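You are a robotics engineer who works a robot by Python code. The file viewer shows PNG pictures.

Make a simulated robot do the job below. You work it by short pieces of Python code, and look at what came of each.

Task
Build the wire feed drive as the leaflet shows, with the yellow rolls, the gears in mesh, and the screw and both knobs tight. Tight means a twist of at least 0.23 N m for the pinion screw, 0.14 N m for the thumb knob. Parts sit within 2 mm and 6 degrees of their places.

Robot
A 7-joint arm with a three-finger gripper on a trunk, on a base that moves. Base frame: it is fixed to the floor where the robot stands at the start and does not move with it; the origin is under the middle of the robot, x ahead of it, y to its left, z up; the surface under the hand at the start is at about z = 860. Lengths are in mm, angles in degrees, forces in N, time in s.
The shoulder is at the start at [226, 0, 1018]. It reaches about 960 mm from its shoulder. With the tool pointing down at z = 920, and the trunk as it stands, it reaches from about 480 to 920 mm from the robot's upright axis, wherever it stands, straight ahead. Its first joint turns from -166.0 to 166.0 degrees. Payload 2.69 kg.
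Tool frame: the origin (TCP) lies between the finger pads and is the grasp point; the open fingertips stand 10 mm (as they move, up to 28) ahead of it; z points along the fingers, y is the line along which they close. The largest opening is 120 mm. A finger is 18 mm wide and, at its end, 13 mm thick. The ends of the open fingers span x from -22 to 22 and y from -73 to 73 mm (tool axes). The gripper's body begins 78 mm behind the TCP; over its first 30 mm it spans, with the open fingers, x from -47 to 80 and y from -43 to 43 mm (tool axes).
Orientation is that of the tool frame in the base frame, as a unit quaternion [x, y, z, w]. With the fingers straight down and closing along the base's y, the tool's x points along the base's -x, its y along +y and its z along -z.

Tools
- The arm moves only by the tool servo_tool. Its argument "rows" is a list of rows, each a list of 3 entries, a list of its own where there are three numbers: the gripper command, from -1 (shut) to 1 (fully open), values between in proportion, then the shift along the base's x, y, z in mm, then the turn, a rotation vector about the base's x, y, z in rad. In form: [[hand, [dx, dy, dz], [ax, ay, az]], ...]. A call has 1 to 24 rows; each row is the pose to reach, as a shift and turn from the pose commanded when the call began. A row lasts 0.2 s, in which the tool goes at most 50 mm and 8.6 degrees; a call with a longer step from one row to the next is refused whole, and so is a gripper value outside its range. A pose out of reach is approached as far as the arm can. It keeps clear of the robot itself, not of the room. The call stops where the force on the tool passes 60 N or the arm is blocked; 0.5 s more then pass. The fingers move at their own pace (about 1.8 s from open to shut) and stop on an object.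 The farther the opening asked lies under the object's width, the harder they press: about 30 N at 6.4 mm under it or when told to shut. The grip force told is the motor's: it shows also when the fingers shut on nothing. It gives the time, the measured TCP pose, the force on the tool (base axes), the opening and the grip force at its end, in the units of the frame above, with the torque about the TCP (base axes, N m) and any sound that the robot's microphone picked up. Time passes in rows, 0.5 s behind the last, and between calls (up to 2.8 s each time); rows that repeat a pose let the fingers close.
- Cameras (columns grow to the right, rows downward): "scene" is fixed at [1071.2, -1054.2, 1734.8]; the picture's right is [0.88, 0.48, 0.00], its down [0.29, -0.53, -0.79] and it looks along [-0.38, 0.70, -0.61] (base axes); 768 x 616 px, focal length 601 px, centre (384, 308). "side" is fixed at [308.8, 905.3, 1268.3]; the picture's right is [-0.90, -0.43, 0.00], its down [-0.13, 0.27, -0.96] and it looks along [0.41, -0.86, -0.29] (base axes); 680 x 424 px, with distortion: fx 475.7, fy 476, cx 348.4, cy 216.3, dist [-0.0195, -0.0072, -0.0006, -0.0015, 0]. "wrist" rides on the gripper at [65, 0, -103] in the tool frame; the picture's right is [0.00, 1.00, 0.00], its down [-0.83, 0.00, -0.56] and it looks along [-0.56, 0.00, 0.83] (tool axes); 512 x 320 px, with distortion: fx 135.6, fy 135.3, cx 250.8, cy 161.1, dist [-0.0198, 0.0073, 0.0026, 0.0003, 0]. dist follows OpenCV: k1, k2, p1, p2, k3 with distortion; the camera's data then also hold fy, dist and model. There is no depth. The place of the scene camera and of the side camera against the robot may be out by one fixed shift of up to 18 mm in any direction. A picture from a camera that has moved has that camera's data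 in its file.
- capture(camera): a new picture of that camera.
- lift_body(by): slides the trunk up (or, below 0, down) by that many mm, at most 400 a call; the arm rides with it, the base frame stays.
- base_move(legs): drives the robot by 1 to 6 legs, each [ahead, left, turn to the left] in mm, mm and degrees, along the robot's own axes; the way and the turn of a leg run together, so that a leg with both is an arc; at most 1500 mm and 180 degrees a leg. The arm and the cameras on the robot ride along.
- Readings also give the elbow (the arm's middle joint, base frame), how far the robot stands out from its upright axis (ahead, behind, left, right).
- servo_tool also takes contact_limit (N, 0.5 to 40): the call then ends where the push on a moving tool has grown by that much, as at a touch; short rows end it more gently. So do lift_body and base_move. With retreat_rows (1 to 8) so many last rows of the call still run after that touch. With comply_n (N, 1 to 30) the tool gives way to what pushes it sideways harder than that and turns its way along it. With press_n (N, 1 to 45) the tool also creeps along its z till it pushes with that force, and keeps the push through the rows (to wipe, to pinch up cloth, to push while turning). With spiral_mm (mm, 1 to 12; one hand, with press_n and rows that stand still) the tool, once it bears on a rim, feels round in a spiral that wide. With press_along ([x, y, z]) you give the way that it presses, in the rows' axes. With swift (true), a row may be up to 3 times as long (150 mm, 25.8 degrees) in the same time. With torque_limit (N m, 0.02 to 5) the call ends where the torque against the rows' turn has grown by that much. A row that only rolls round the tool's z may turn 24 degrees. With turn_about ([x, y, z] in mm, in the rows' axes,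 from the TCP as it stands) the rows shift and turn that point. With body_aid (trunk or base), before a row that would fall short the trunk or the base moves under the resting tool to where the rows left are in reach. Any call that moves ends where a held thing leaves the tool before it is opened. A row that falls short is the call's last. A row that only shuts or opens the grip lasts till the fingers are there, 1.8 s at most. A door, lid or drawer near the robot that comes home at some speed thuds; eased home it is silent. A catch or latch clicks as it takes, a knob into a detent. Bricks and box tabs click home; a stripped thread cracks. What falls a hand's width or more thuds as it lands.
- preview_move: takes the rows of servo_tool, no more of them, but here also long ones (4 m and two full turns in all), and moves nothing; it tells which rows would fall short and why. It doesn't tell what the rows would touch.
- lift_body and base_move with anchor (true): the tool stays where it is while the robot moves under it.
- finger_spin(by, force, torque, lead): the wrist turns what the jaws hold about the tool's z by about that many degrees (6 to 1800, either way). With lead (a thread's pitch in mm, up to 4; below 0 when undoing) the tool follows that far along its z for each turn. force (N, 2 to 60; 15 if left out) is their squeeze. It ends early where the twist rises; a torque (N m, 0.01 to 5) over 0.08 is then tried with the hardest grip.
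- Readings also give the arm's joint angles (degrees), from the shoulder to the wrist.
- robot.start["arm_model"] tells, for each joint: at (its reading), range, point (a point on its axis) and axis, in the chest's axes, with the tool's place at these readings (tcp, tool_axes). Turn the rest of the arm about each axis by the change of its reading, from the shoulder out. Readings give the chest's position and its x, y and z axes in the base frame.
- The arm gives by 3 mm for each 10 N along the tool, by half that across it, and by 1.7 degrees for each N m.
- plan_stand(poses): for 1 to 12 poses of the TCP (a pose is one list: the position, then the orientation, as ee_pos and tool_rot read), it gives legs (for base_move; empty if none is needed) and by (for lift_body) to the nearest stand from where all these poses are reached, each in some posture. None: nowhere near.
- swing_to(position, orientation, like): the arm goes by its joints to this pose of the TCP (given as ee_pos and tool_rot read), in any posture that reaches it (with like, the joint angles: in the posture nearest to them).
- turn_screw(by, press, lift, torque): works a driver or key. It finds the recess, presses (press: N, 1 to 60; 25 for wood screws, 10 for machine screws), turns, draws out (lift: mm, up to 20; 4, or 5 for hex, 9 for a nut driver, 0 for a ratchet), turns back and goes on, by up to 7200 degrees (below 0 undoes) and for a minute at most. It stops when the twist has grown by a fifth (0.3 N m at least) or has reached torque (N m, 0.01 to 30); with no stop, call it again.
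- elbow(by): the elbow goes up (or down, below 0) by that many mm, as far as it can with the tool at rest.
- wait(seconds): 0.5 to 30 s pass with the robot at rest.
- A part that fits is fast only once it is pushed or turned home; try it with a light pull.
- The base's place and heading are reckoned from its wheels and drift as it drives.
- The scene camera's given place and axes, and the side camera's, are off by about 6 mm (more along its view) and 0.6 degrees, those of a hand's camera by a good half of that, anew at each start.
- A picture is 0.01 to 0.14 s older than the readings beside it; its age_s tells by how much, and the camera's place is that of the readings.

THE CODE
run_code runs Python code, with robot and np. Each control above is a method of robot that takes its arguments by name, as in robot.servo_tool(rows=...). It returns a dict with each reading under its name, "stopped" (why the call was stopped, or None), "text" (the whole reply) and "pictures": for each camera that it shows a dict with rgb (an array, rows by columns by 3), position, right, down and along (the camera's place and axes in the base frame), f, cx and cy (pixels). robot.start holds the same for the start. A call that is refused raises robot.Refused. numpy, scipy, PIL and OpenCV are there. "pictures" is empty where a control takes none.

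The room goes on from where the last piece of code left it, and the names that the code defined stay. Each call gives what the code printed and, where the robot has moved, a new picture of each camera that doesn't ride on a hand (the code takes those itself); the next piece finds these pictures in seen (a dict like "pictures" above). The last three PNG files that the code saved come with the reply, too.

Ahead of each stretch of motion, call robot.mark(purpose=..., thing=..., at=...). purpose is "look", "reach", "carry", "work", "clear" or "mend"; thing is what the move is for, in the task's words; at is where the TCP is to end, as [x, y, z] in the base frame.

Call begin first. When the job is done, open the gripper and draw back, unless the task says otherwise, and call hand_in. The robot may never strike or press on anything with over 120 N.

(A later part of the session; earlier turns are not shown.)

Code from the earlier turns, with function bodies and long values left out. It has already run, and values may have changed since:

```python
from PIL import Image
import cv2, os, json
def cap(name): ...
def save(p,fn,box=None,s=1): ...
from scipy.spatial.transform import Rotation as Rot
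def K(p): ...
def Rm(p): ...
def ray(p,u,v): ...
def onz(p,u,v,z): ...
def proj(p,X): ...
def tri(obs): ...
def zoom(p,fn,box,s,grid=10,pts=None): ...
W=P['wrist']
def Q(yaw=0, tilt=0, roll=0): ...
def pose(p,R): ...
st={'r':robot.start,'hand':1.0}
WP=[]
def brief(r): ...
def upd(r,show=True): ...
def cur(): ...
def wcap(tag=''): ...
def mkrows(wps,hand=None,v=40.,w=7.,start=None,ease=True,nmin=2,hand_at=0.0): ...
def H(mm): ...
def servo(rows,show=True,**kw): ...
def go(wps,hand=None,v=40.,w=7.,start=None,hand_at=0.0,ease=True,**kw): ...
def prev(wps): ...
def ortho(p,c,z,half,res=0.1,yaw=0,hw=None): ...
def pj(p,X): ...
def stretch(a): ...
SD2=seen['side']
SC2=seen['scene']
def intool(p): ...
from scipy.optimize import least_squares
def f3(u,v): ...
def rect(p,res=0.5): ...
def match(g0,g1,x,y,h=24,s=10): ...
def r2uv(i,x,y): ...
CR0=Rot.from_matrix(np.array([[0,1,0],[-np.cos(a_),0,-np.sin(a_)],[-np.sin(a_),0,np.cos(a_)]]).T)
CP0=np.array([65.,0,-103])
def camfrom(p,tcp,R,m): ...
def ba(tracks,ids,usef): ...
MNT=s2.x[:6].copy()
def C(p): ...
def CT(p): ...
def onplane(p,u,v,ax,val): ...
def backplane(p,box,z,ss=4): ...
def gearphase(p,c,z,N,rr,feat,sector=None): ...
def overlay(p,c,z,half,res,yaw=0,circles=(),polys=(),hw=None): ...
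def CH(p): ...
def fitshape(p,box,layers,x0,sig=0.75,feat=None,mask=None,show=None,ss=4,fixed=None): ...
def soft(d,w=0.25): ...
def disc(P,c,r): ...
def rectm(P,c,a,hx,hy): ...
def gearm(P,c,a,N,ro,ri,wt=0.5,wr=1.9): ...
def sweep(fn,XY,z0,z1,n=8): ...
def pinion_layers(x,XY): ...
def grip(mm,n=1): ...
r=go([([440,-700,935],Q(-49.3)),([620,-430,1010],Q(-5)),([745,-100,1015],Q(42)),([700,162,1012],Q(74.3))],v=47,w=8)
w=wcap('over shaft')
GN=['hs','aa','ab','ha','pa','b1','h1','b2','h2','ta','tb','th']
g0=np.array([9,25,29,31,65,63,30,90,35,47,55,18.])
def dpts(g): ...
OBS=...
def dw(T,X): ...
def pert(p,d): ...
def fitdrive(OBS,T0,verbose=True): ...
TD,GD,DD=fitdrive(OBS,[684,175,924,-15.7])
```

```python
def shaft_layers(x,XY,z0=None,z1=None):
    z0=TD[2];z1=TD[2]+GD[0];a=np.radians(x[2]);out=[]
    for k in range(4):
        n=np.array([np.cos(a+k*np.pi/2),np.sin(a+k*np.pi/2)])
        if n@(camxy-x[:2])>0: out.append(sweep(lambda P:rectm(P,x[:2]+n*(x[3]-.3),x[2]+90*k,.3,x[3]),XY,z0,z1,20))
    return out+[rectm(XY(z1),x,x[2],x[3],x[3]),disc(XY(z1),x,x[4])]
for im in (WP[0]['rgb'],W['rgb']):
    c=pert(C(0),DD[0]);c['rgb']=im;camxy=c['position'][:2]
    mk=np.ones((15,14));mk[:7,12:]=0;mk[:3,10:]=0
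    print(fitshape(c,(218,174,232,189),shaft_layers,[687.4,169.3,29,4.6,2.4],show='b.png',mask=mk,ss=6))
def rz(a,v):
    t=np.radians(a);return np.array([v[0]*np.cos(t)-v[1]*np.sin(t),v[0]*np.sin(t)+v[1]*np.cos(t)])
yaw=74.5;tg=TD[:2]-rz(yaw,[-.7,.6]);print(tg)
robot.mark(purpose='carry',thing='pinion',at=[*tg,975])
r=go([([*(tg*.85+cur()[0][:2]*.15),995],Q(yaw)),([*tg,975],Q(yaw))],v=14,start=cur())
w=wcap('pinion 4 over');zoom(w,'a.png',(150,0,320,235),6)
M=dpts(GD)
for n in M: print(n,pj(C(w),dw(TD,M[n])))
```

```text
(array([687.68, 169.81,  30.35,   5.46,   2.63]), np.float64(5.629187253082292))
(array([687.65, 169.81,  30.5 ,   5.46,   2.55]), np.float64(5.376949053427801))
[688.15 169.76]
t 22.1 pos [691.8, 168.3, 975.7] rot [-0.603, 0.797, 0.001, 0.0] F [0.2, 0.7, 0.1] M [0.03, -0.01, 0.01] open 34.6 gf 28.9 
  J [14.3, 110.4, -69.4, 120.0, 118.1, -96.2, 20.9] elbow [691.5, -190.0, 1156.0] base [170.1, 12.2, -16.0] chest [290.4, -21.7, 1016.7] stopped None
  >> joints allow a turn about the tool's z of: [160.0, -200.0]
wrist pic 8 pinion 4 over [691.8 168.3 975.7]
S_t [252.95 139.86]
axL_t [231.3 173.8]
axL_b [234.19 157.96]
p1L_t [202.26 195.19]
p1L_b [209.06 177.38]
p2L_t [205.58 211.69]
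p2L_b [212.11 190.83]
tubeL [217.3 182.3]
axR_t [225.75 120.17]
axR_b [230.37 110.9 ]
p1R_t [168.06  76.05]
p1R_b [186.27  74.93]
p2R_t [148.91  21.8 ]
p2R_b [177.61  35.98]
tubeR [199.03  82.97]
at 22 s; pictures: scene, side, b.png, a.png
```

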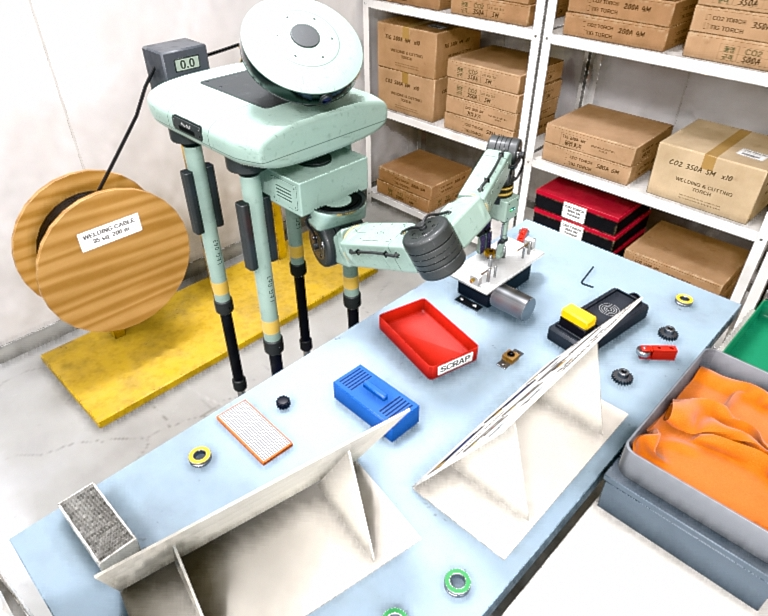

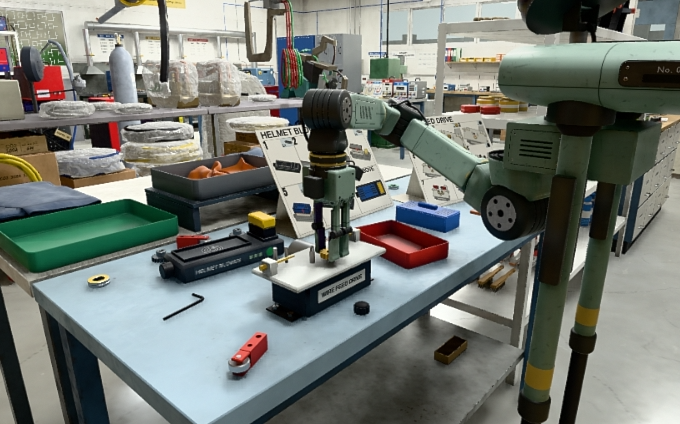

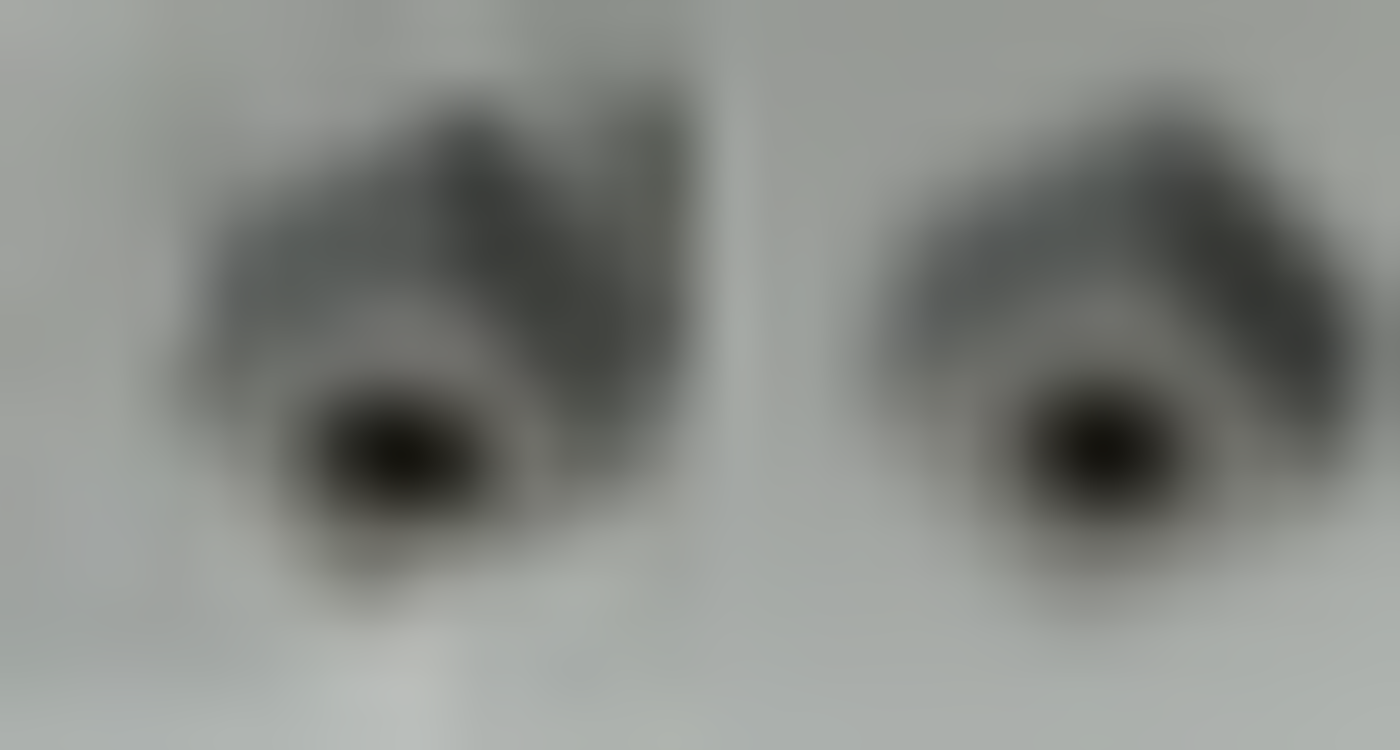

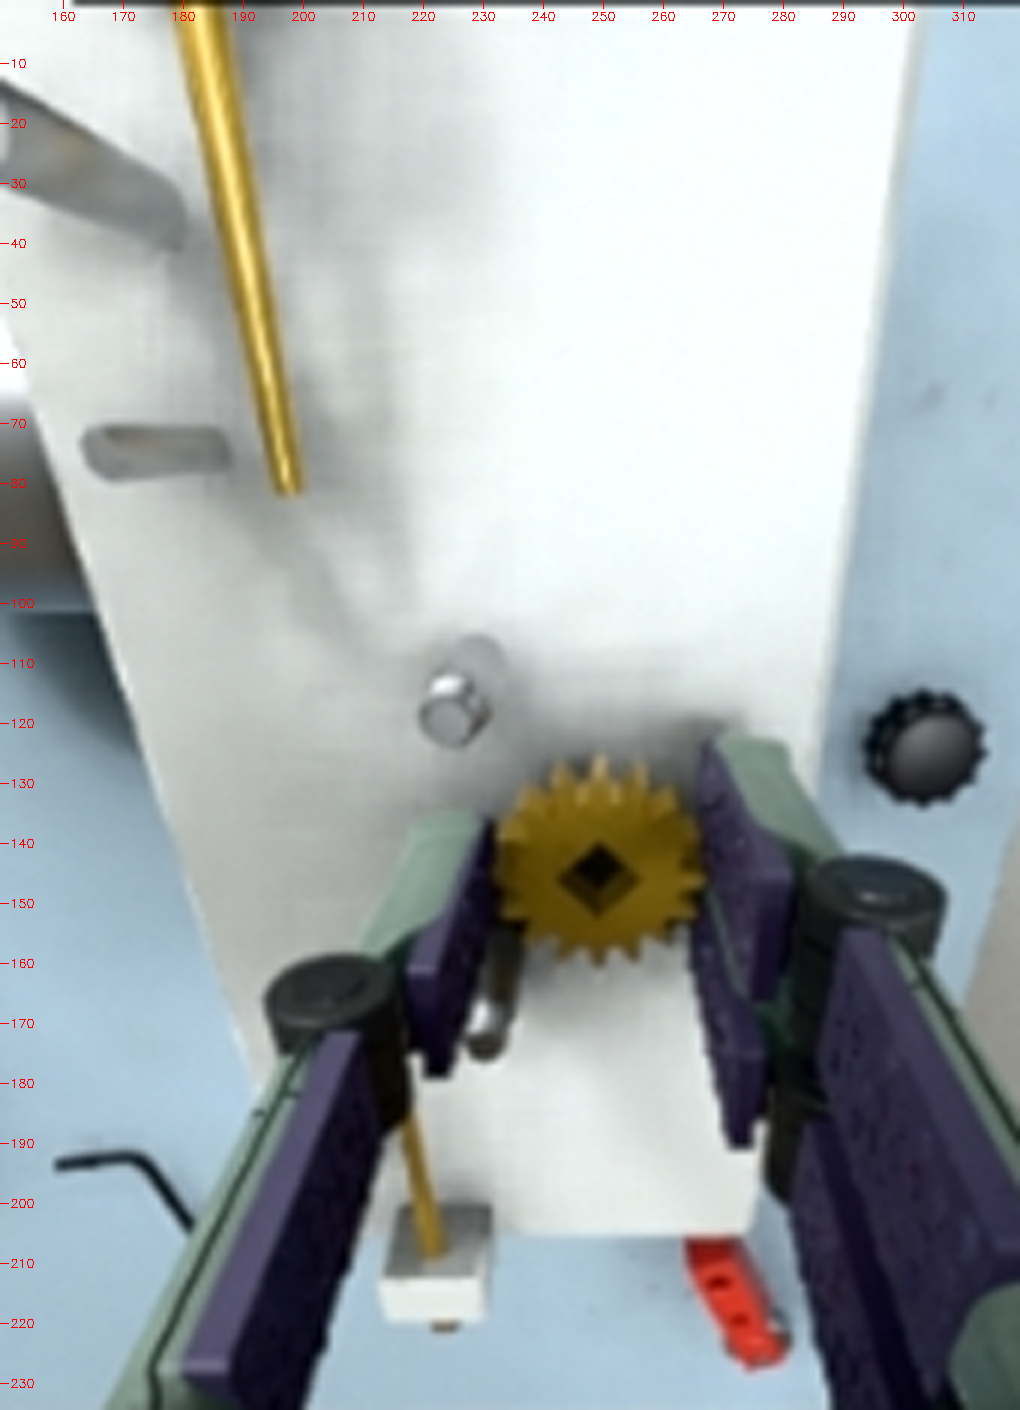

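```python
def montage(p,names,fn,T=None,h=10,s=20,cols=4,cam=None,extra=None):
    M=dpts(GD);M.update(extra or {});c=cam or C(p);T=TD if T is None else T;t=[]
    img=cv2.copyMakeBorder(c['rgb'],40,40,40,40,cv2.BORDER_CONSTANT)
    for n in names:
        u,v=pj(c,dw(T,M[n]));x0,y0=int(round(u))-h,int(round(v))-h
        b=cv2.resize(stretch(img[y0+40:y0+41+2*h,x0+40:x0+41+2*h]),None,fx=s,fy=s,interpolation=cv2.INTER_CUBIC)
        for k in range(2*h+1):
            X=int((k+.5)*s);cv2.line(b,(X,0),(X,5),(255,0,0));cv2.line(b,(0,X),(5,X),(255,0,0))
            if (x0+k)%5==0: cv2.putText(b,str(x0+k),(X-12,18),0,.4,(255,0,0))
            if (y0+k)%5==0: cv2.putText(b,str(y0+k),(7,X+4),0,.4,(255,0,0))
        cv2.circle(b,(int((u-x0+.5)*s),int((v-y0+.5)*s)),3,(255,0,255),-1)
        rad={'axt':4,'axb':5,'p1t':3,'p1b':3,'p2t':4,'p2b':4,'S_t':2.5}.get(n[:2]+n[-1])
        if rad:
            th=np.linspace(0,2*np.pi,24,endpoint=False);uv=pj(c,dw(T,M[n])+np.c_[rad*np.cos(th),rad*np.sin(th),0*th])
            for a,bb in uv: cv2.circle(b,(int((a-x0+.5)*s),int((bb-y0+.5)*s)),1,(255,0,255),-1)
        cv2.putText(b,f'{n} {u:.1f},{v:.1f}',(40,b.shape[0]-8),0,.55,(0,0,255),2);t.append(b)
    while len(t)%cols:t.append(t[0]*0)
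    Image.fromarray(np.vstack([np.hstack(t[i:i+cols]) for i in range(0,len(t),cols)])).save(fn)
OBS[8]=dict(axR_t=(224.5,119.6),axR_b=(229.2,110.2),axL_t=(230.3,173.4),p1R_t=(167.2,75.2),p1R_b=(185,74.4),tubeR=(197.6,81.9),p2R_b=(176.5,35.3))
TD,GD,DD=fitdrive(OBS,TD)
montage(8,['axR_t','axR_b','axL_t','p1R_t','p1R_b','p2R_t','p2R_b','tubeR'],'a.png',cam=pert(C(8),DD[8]))
for i in range(9): print(i,intool(WP[i])['position'],WP[i]['position']-WP[i]['tcp']-WP[i]['R'].apply(CP0))
```

```text
0 [ 0.14  1.69  0.19  0.06 -0.01 -0.35] rms 0.39 {'p1L_t': [0.0, 0.5], 'p2L_t': [0.5, 0.3], 'p1R_t': [-0.6, -1.6], 'p2R_b': [0.5, -0.1]}
1 [ 0.03 -0.   -0.4   0.03  0.   -0.01] rms 0.33 {'p2L_b': [0.5, -1.0]}
7 [ 0.42 -0.44 -0.04  0.01 -0.01  0.  ] rms 0.22 {'p2L_t': [0.1, 0.5]}
side [-1.52 -2.93  9.39  0.06  0.02 -0.24] rms 0.42 {'p1L_t': [-0.2, -1.5], 'p2L_t': [0.1, 0.5], 'p1R_t': [0.1, -1.0], 'p2R_t': [-0.2, 0.5]}
8 [-0.46  0.44  0.22 -0.01  0.02  0.02] rms 0.15 {}
T [687.7  168.84 935.49 -15.64] {'hs': 8.27, 'aa': 22.82, 'ab': 28.2, 'ha': 30.86, 'pa': 59.17, 'b1': 59.43, 'h1': 31.59, 'b2': 85.38, 'h2': 35.5, 'ta': 44.16, 'tb': 54.2, 'th': 15.61}
0 [  65.8   -1.2 -102.3] [-0.8 -1.2 -0.7]
1 [  66.91   -0.52 -103.1 ] [-1.98  0.02  0.1 ]
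2 [  65.78   -0.15 -102.8 ] [-0.5   0.09 -0.63]
3 [  66.39   -1.22 -103.28] [-1.74 -0.48 -0.5 ]
4 [  63.68   -1.37 -103.07] [-0.14 -1.9   0.07]
5 [  63.31   -1.5  -102.98] [-0.02 -2.26 -0.02]
6 [  63.3    -1.62 -103.13] [-0.11 -2.35  0.14]
7 [  64.86   -0.14 -102.69] [ 0.17  0.09 -0.31]
8 [  63.43    1.84 -101.87] [-1.35  2.02 -1.12]
at 22 s; pictures: a.png
```

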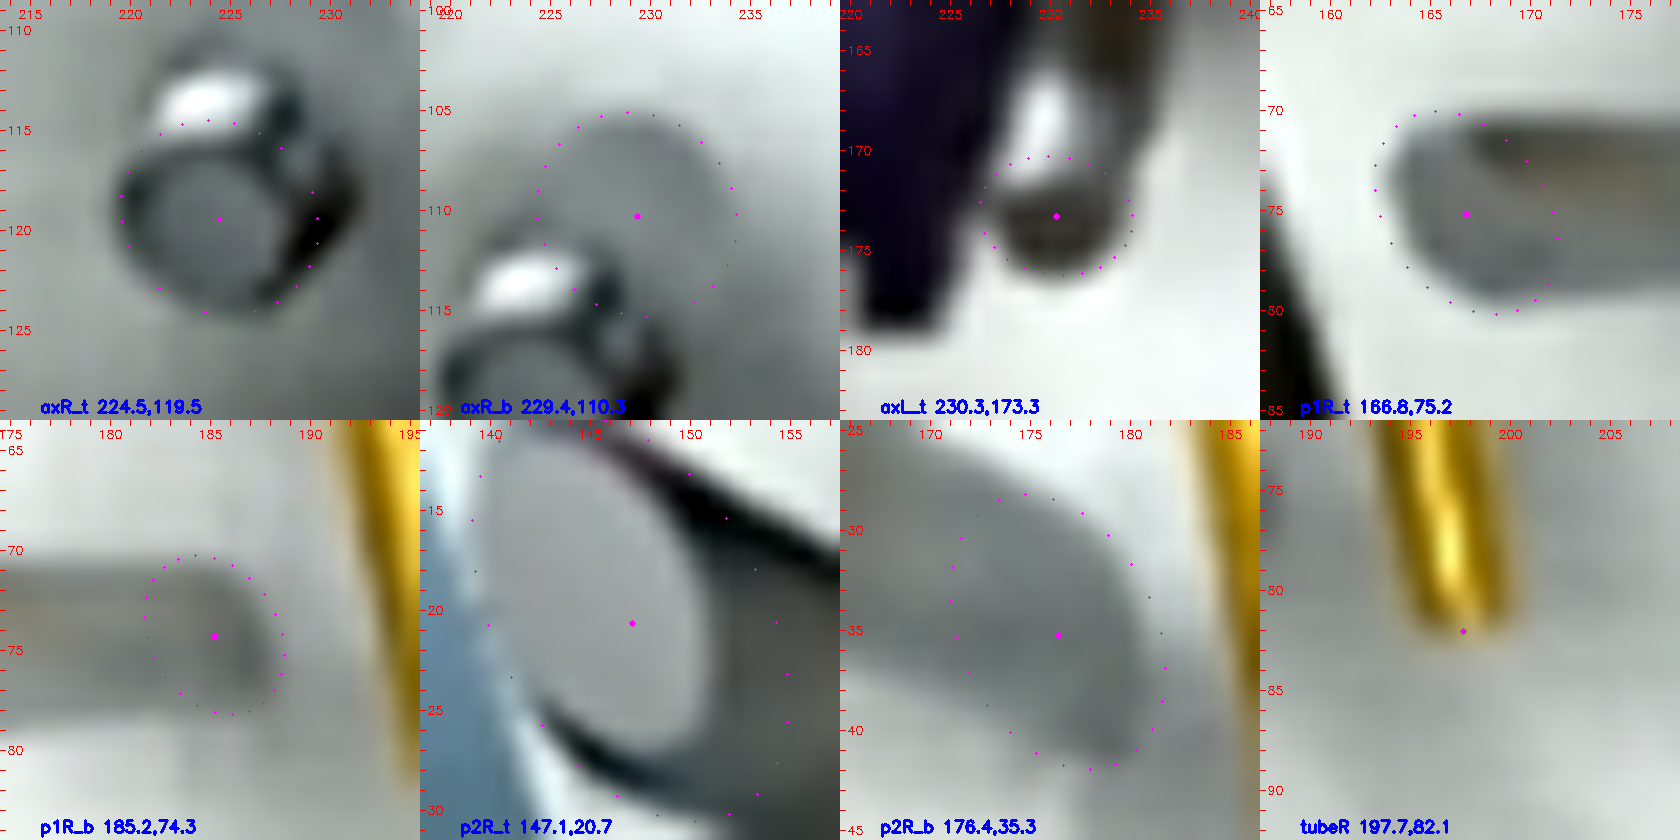

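```python
def meanpose(p):
    Rc=Rot.from_matrix(Rm(p).T)*CR0.inv(); R=Rot.concatenate([Rc,p['R']]).mean()
    return (p['tcp']+p['position']-R.apply(CP0))/2,R
def C(p):
    if isinstance(p,int): p=WP[p]
    return camfrom(p,*meanpose(p),MNT)
def rel(d,rot=(0,0,0),n=3,hand=None,hold=0,**kw):
    h=st['hand'] if hand is None else hand
    fr=list(np.sin(np.linspace(0,np.pi/2,n+1)[1:]))+[1.]*hold
    st['cmd']=None
    return servo([[h,[float(k*x) for x in d],[float(k*np.radians(x)) for x in rot]] for k in fr],**kw)
robot.mark(purpose='carry',thing='pinion',at=[688.5,169.6,972])
r=rel([-2.4,0.8,-3.5],(0,0,0.5))
w=wcap('pinion 1 over');print(meanpose(w)[0])
montage(9,['axR_t','axR_b','axL_t','p1R_t','p1R_b','p2R_t','S_t','tubeR'],'a.png')
```

```text
t 22.8 pos [689.4, 171.0, 974.7] rot [-0.606, 0.796, 0.0, 0.001] F [3.2, -1.2, 5.5] M [-0.03, -0.06, 0.01] open 34.6 gf 29.0 
  J [14.3, 110.9, -69.7, 120.2, 118.2, -95.7, 20.5] elbow [690.8, -187.4, 1156.5] base [170.1, 12.2, -16.0] chest [290.2, -21.7, 1016.6] stopped None
  >> joints allow a turn about the tool's z of: [160.0, -200.0]
wrist pic 9 pinion 1 over [689.4 171.  974.7]
[689.39 170.28 975.01]
at 23 s; pictures: scene, side, a.png
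```

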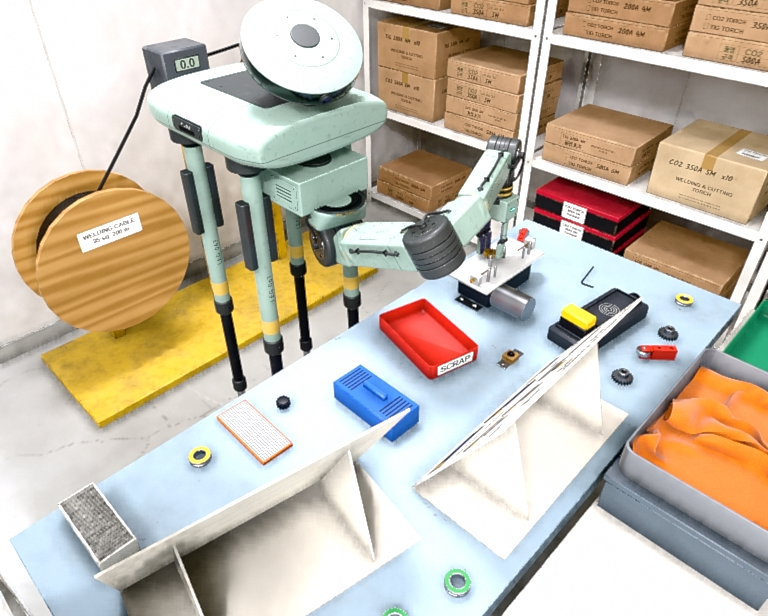

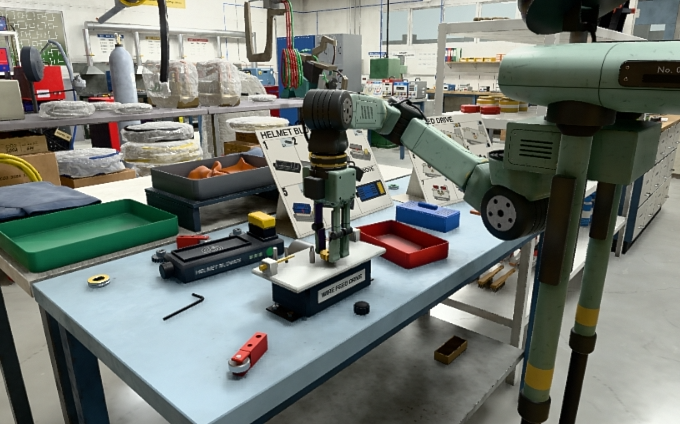

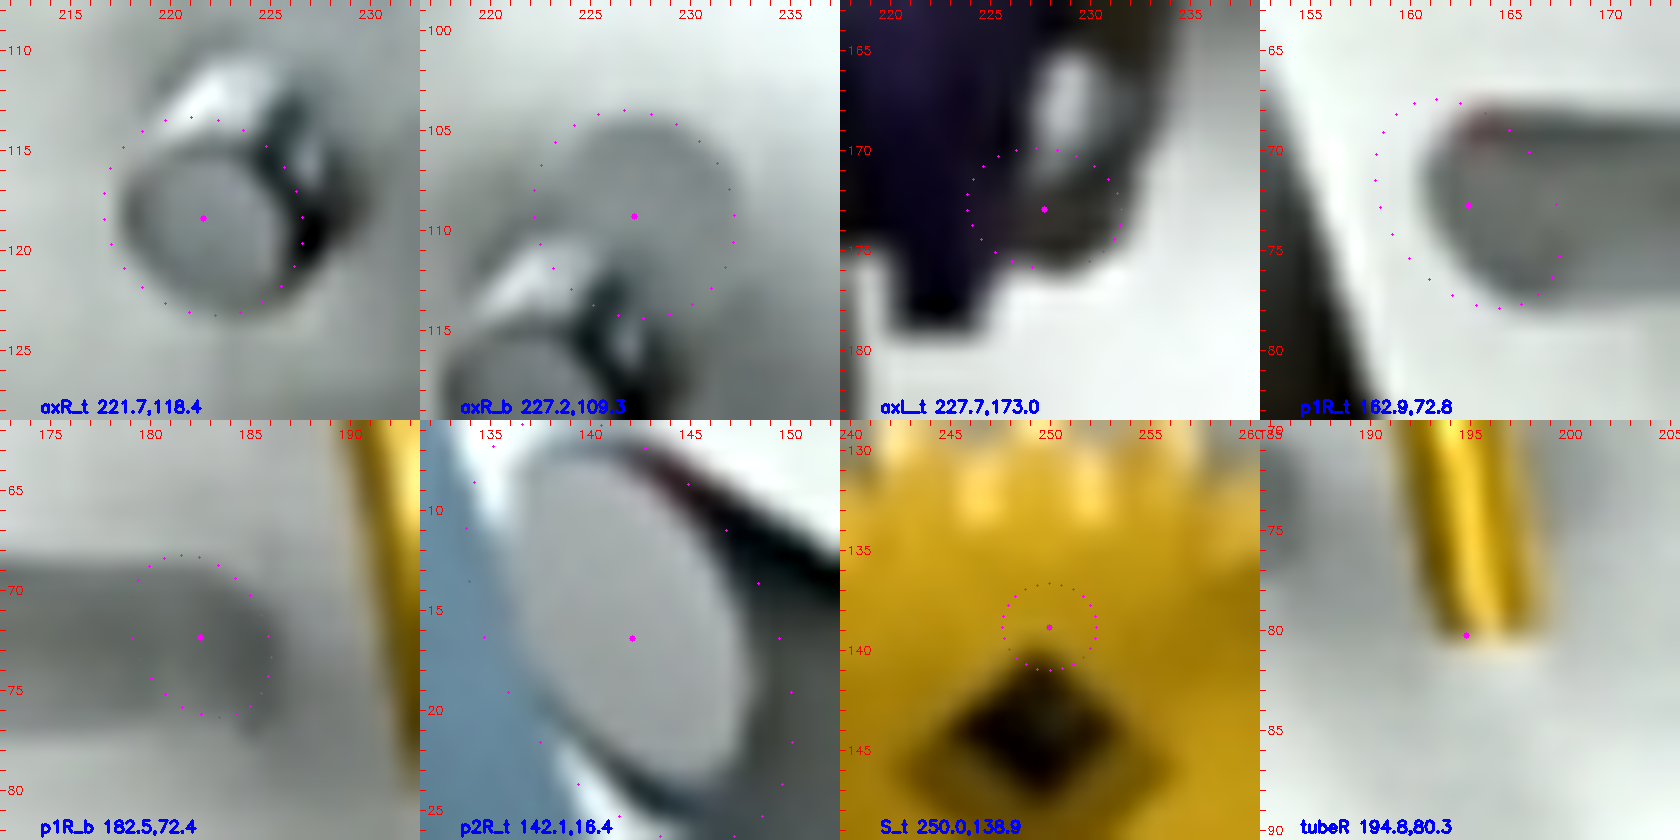

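```python
robot.mark(purpose='work',thing='pinion',at=[688.2,168.1,965])
r=rel([-1.7,-1.7,1.6],n=2)
r=servo([[st['hand'],[0,0,0],[0,0,0]]]*3,press_n=10,spiral_mm=3)
w=wcap('pinion pressed');print(meanpose(w)[0]);zoom(w,'a.png',(190,90,310,200),9)
```

```text
t 23.7 pos [686.9, 167.5, 974.4] rot [-0.607, 0.795, 0.001, 0.001] F [0.6, -1.2, 0.4] M [0.02, -0.03, -0.04] open 34.6 gf 29.4 
  J [14.7, 110.9, -69.4, 120.8, 118.5, -95.7, 20.8] elbow [688.1, -190.3, 1157.4] base [170.1, 12.2, -15.9] chest [290.3, -21.6, 1016.4] stopped None
  >> joints allow a turn about the tool's z of: [160.0, -200.0]
t 29.8 pos [688.2, 168.1, 965.7] rot [-0.605, 0.796, 0.009, -0.003] F [-2.3, 1.2, 0.7] M [0.01, 0.05, 0.01] open 34.6 gf 29.2 
  J [14.8, 109.1, -70.0, 121.2, 117.7, -95.4, 20.7] elbow [692.2, -192.5, 1146.6] base [170.2, 12.1, -16.0] chest [290.1, -21.7, 1016.4] stopped stopped in row 3: it sank and bears again, or is held from two sides; the commanded pose is now the measured one
  >> mean force: [0.97, -1.05, 6.21] | joints allow a turn about the tool's z of: [160.0, -200.0] | the tool went since the first touch: [1.3, -0.6, -0.3] | stopped in row 3: it sank and bears again, or is held from two sides; the commanded pose is now the measured one
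wrist pic 10 pinion pressed [688.2 168.1 965.7]
[688.22 167.69 966.08]
at 30 s; pictures: scene, side, a.png
```

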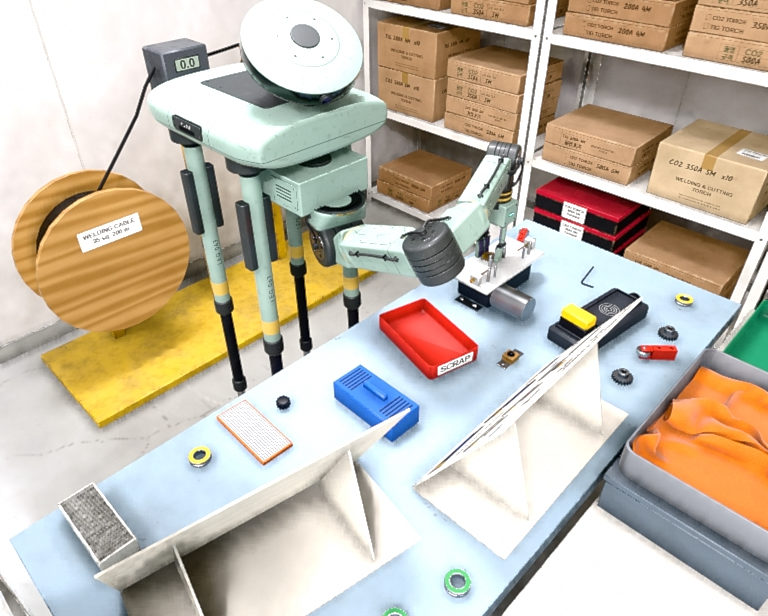

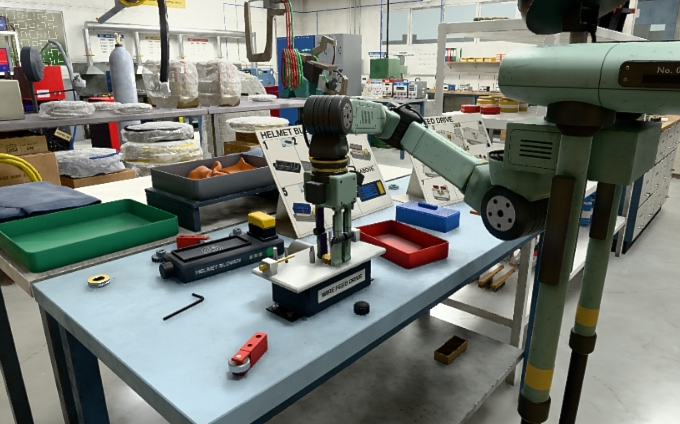

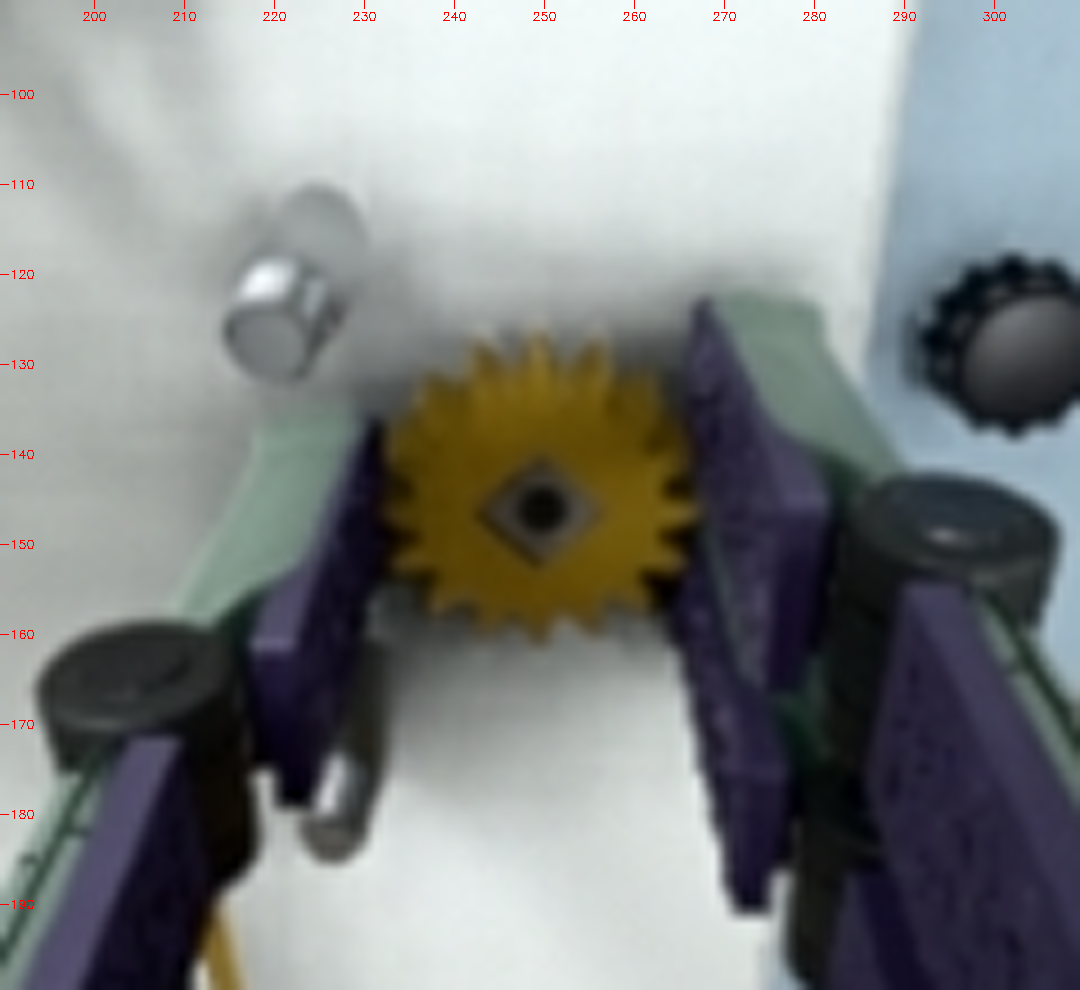

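```python
SDc=pert(SD2,DD['side'])
print(tri([(C(1),190.2,151.2),(SDc,323.5,236.0)]))
a=zoom(WP[1],None,(172,132,212,168),18);b=zoom(SD2,None,(305,220,345,256),18);c=zoom(SC2,None,(490,337,530,373),18)
Image.fromarray(np.hstack([a,b,c])).save('a.png')
```

```text
(array([836.7 , -78.6 , 881.78]), [array([-0., -0.]), array([0., 0.])])
at 30 s; pictures: none, as the robot has not moved
```

```python
robot.mark(purpose='clear',thing='pinion',at=[689,168,1008])
r=grip(44)
r=go([([688.5,168,1008],Q(74.4))],v=25,start=cur())
w=wcap('pinion done');zoom(w,'b.png',(190,80,310,180),9)
robot.mark(purpose='reach',thing='pinion screw',at=[837,-78.6,935])
r=go([([770,60,1015],Q(74.4)),([830,-65,975],Q(74.4)),([836.7,-78.6,935],Q(74.4))],hand=H(28),v=40)
w=wcap('screw pre');zoom(w,'a.png',(200,90,300,170),12)
```

```text
t 30.3 pos [689.4, 166.7, 964.5] rot [-0.606, 0.795, 0.005, -0.004] F [0.3, 0.9, 0.8] M [0.0, -0.03, 0.02] open 43.4 gf 0.1 
  J [14.6, 109.2, -70.3, 121.0, 117.4, -95.6, 20.7] elbow [693.0, -191.2, 1144.1] base [170.2, 12.2, -16.0] chest [290.4, -21.7, 1016.5] stopped None
  >> mean force: [-1.59, 0.7, 0.1] | joints allow a turn about the tool's z of: [160.0, -200.0]
t 31.6 pos [686.4, 168.2, 1007.7] rot [-0.606, 0.795, 0.005, 0.001] F [0.9, -0.1, -0.3] M [0.01, 0.01, -0.02] open 43.4 gf 0.0 
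  J [14.4, 112.4, -65.9, 117.4, 121.6, -98.6, 20.0] elbow [689.3, -189.1, 1170.6] base [170.1, 12.2, -16.0] chest [290.4, -21.6, 1016.6] stopped None
  >> joints allow a turn about the tool's z of: [150.0, -200.0]
wrist pic 11 pinion done [ 686.4  168.2 1007.7]
t 34.0 pos [836.1, -79.6, 932.0] rot [-0.603, 0.797, 0.003, 0.0] F [-0.1, -0.2, 1.1] M [-0.01, 0.0, -0.01] open 27.4 gf 0.1 
  J [44.3, 101.6, -75.4, 109.0, 106.4, -99.7, -22.6] elbow [590.9, -337.7, 1098.8] base [170.1, 12.2, -16.0] chest [291.1, -22.6, 1016.8] stopped None
  >> joints allow a turn about the tool's z of: [200.0, -150.0]
wrist pic 12 screw pre [836.1 -79.6 932. ]
at 34 s; pictures: scene, side, b.png, a.png
```

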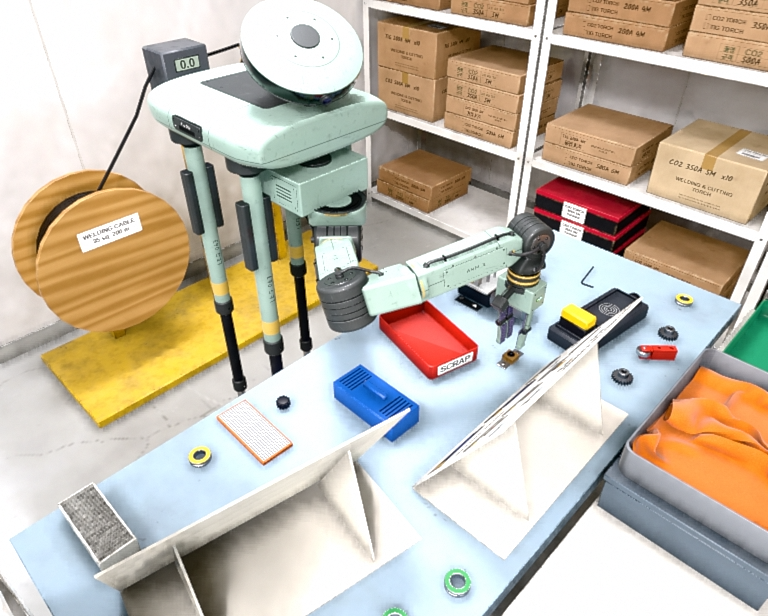

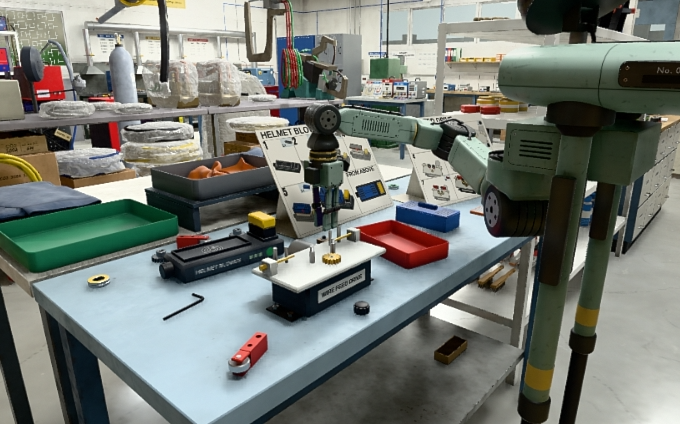

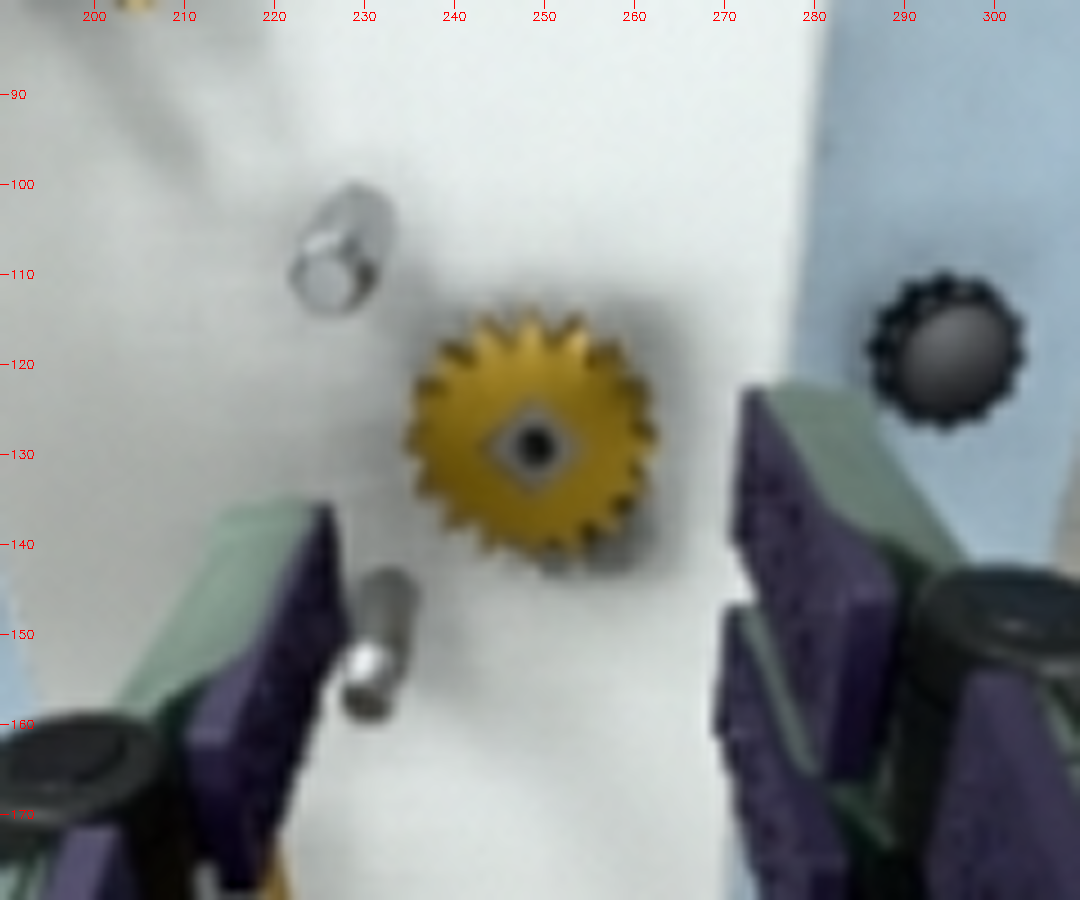

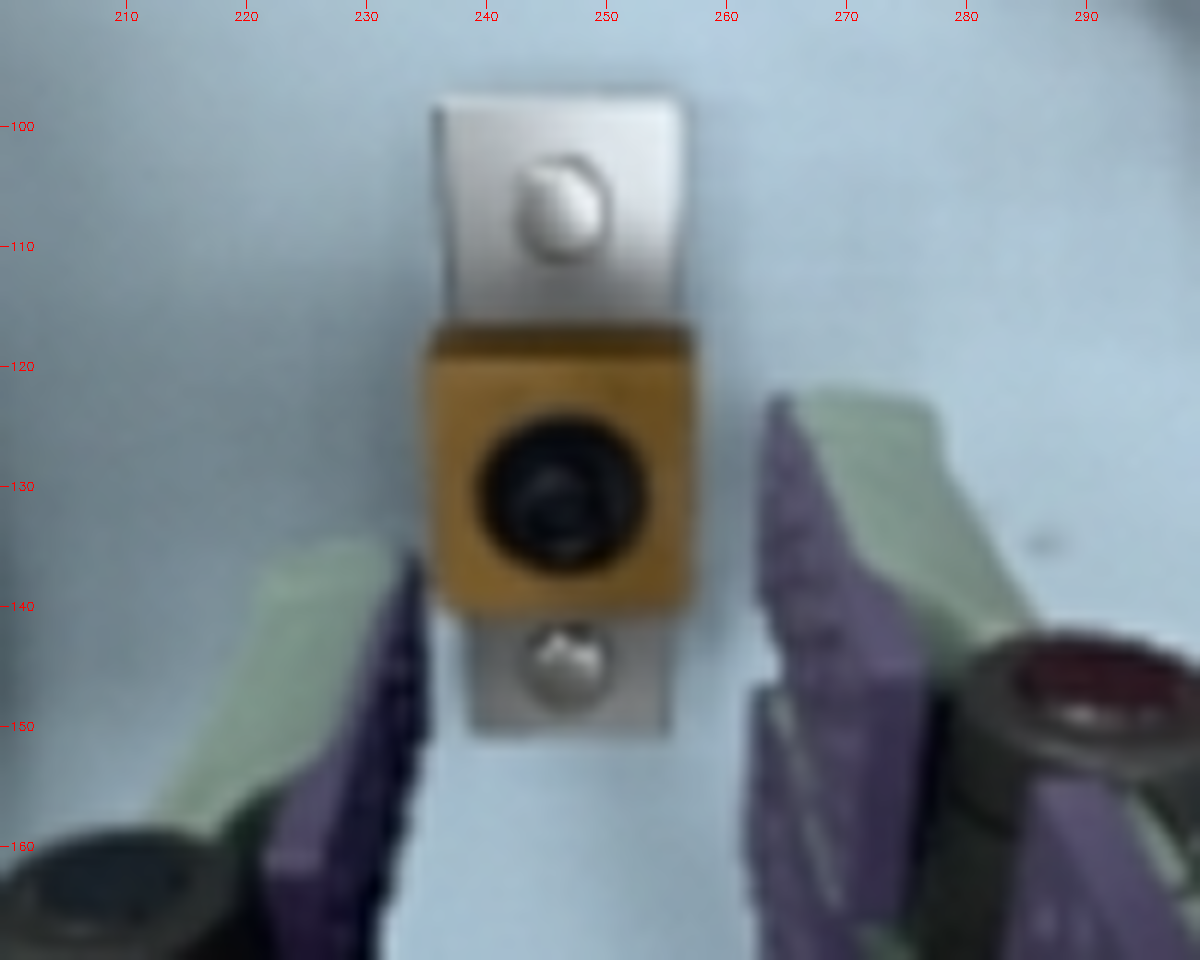

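```python
def gam(a,g=0.5): return (255*(a/255.)**g).astype(np.uint8)
ims=[WP[12]['rgb'].astype(float)]+[cap('wrist')['rgb'].astype(float) for i in range(4)]
av=np.mean(ims,0).astype(np.uint8)
a=gam(zoom(WP[1],None,(178,139,202,163),25,5));b=gam(zoom(SD2,None,(312,225,336,249),25,5));c=gam(zoom(SC2,None,(498,343,522,367),25,5));d=gam(zoom(av,None,(234,119,258,143),25,5),.4)
Image.fromarray(np.vstack([np.hstack([a,b]),np.hstack([c,d])])).save('a.png')
print(av[122:140,237:256].mean(2).astype(int))
print(SD2['rgb'][232:243,318:330].mean(2).astype(int))
```

```text
[[ 96  95  94  91  89  88  88  91  92  89  85  83  82  77  74  76  78  78  80]
 [ 95  91  90  89  86  86  87  89  89  84  82  82  81  78  75  75  77  76  79]
 [ 93  90  90  88  88  85  82  75  66  58  56  58  62  71  76  77  78  77  78]
 [ 92  90  90  90  85  71  55  36  25  21  20  22  25  40  62  75  77  77  79]
 [ 91  89  88  82  61  38  23  14  11  11  11  10  10  16  34  57  74  77  79]
 [ 89  87  85  66  33  15  13  14  15  14  12  14  15  16  17  34  63  76  80]
 [ 89  87  80  45  17  12  15  18  21  17  13  11  15  19  20  24  49  73  81]
 [ 90  87  68  29  12  14  16  25  38  37  24  13  12  21  23  22  39  75  85]
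 [ 92  88  59  23  11  14  22  36  43  36  29  21  14  23  27  24  36  74  87]
 [ 92  89  61  24  11  17  27  29  26  22  20  16  10  19  28  26  32  68  85]
 [ 91  89  66  26  11  17  24  18  19  23  24  17  10  16  29  25  34  71  84]
 [ 90  89  76  34  11  14  18  12  15  22  23  18  15  14  23  24  43  74  83]
 [ 91  93  88  56  21  12  18  12   9  14  19  20  18  15  21  28  54  77  83]
 [ 91  92  92  81  44  18  13  15  18  29  36  30  15  10  22  41  65  76  80]
 [ 92  91  91  90  75  50  31  18  16  22  26  16  10  18  42  62  72  74  78]
 [ 93  92  91  90  90  83  69  49  33  29  29  30  38  48  67  74  75  75  78]
 [ 94  92  92  91  92  92  92  85  79  72  71  72  75  72  76  76  75  76  78]
 [100  94  93  93  93  94  93  91  86  83  80  79  79  75  74  75  76  76  78]]
[[126 142 165 179 174 178 180 195 189 191 135  99]
 [170 184 196 191 174 180 190 196 193 202 138  81]
 [176 182 191 194 188 192 194 202 206 211 156  85]
 [191 195 195 195 178 160 142 186 216 218 159  85]
 [195 200 199 187 116  63  52  96 215 222 161  82]
 [199 200 193 157  61   9   9  42 178 203 159  80]
 [193 185 155 130  62  22  20  64 147 167 145  80]
 [166 180 164 109 112 114 101 100 124 162 137  82]
 [ 48  84 118 134 140 138 137 145 175 184 136  83]
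 [ 21  26  26  35  69 101 166 192 214 239 191  96]
 [ 19  19  50  73 161 190 228 244 245 250 192  96]]
at 34 s; pictures: a.png
```

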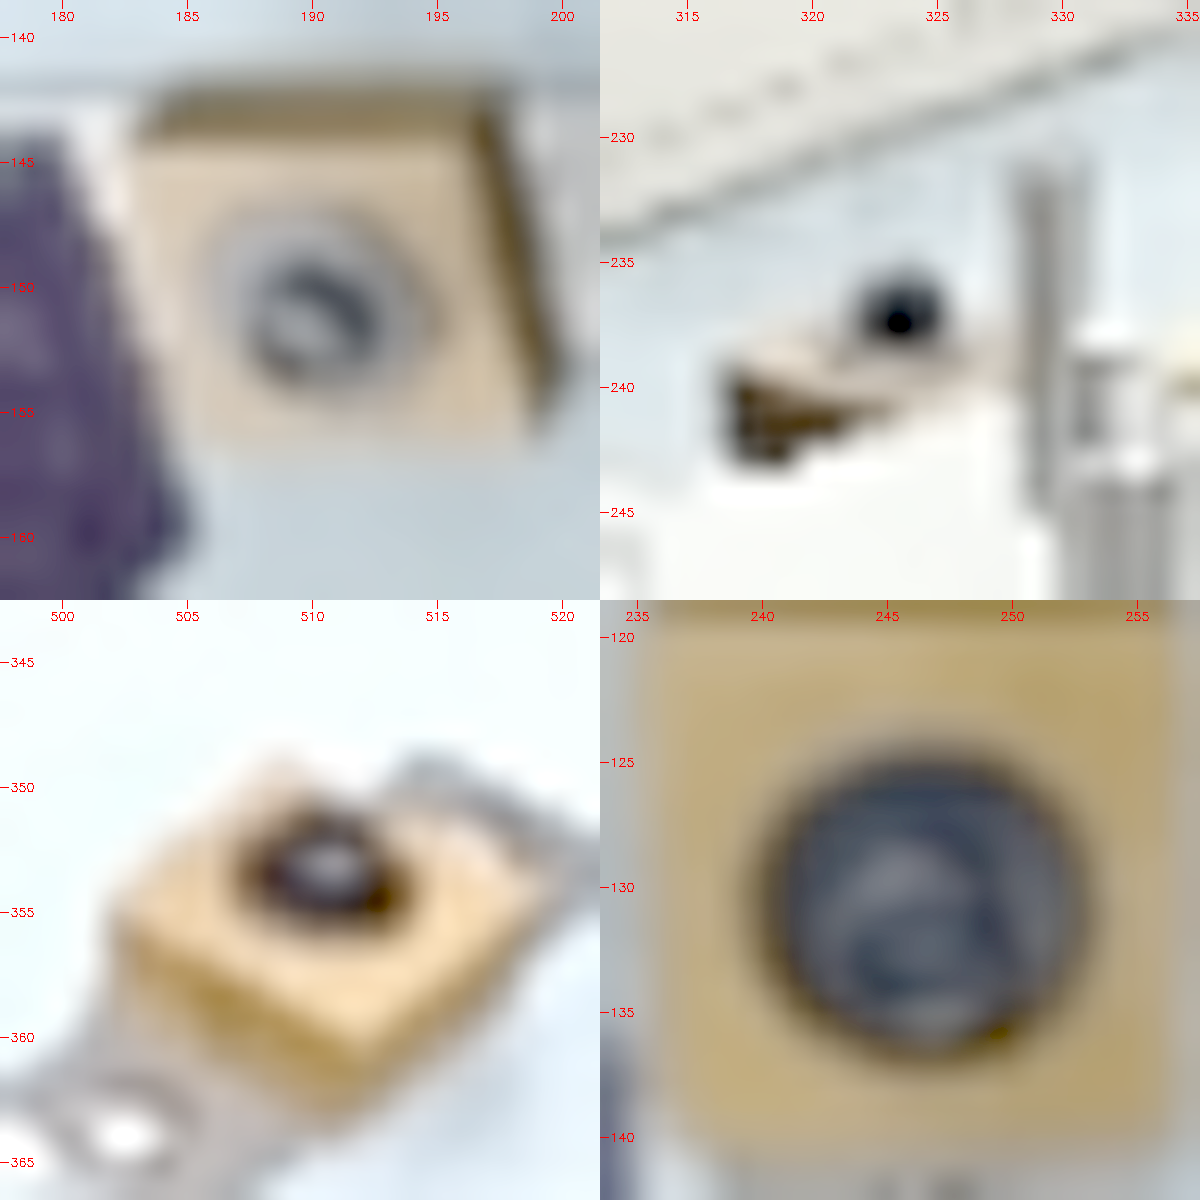

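```python
c1,c12=pert(camfrom(WP[1],WP[1]['tcp'],WP[1]['R'],MNT),DD[1]),C(12)
print('flange',tri([(c1,190.5,150.6),(c12,246.4,130.8)]),tri([(c1,190.5,150.6),(c12,246.4,130.8),(SDc,323.6,238.5)]))
print('corner',tri([(c1,196.2,144.2),(c12,256.8,141)]),tri([(c1,182.7,144.2),(c12,257.4,119.2)]))
x,e=fitshape(c12,(237,121,256,140),lambda x,XY:[disc(XY(875),x,x[2])],[837,-79,8.5]);print(x,e)
SCREW=x[:2];mp=meanpose(WP[12]);print(mp[0])
robot.mark(purpose='reach',thing='pinion screw',at=[*SCREW,902])
r=go([([*SCREW,908],Q(74.4))],hand=H(22.5),v=10,start=mp)
w=wcap('screw low');zoom(w,'a.png',(210,110,290,170),14)
print(fitshape(C(w),(240,132,258,151),lambda x,XY:[disc(XY(875),x,x[2])],[837,-79,8.5]),meanpose(w)[0])
```

```text
flange (array([838.53, -80.97, 876.07]), [array([-0. , -0.1]), array([-0.1,  0.1])]) (array([838.47, -81.07, 874.82]), [array([ 0.1, -0.4]), array([-0. , -0.4]), array([-0.2, -0.2])])
corner (array([829.61, -64.14, 875.68]), [array([-0., -0.]), array([-0.,  0.])]) (array([822.8 , -90.06, 873.18]), [array([-0.3, -0.3]), array([-0.5,  0.3])])
[838.6  -80.4    8.84] 5.652500811720864
[835.93 -79.29 932.37]
t 35.3 pos [839.1, -80.4, 910.8] rot [-0.604, 0.797, -0.001, -0.002] F [0.7, -0.1, -0.5] M [0.03, -0.01, 0.0] open 22.4 gf 0.0 
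  J [44.1, 100.0, -77.4, 110.0, 103.7, -98.4, -22.2] elbow [594.4, -335.9, 1085.6] base [170.1, 12.2, -16.0] chest [291.2, -22.7, 1016.8] stopped None
  >> joints allow a turn about the tool's z of: [200.0, -150.0]
wrist pic 13 screw low [839.1 -80.4 910.8]
(array([838.3 , -81.39,   8.75]), np.float64(10.186286462550994)) [838.67 -80.25 910.21]
at 35 s; pictures: scene, side, a.png
```

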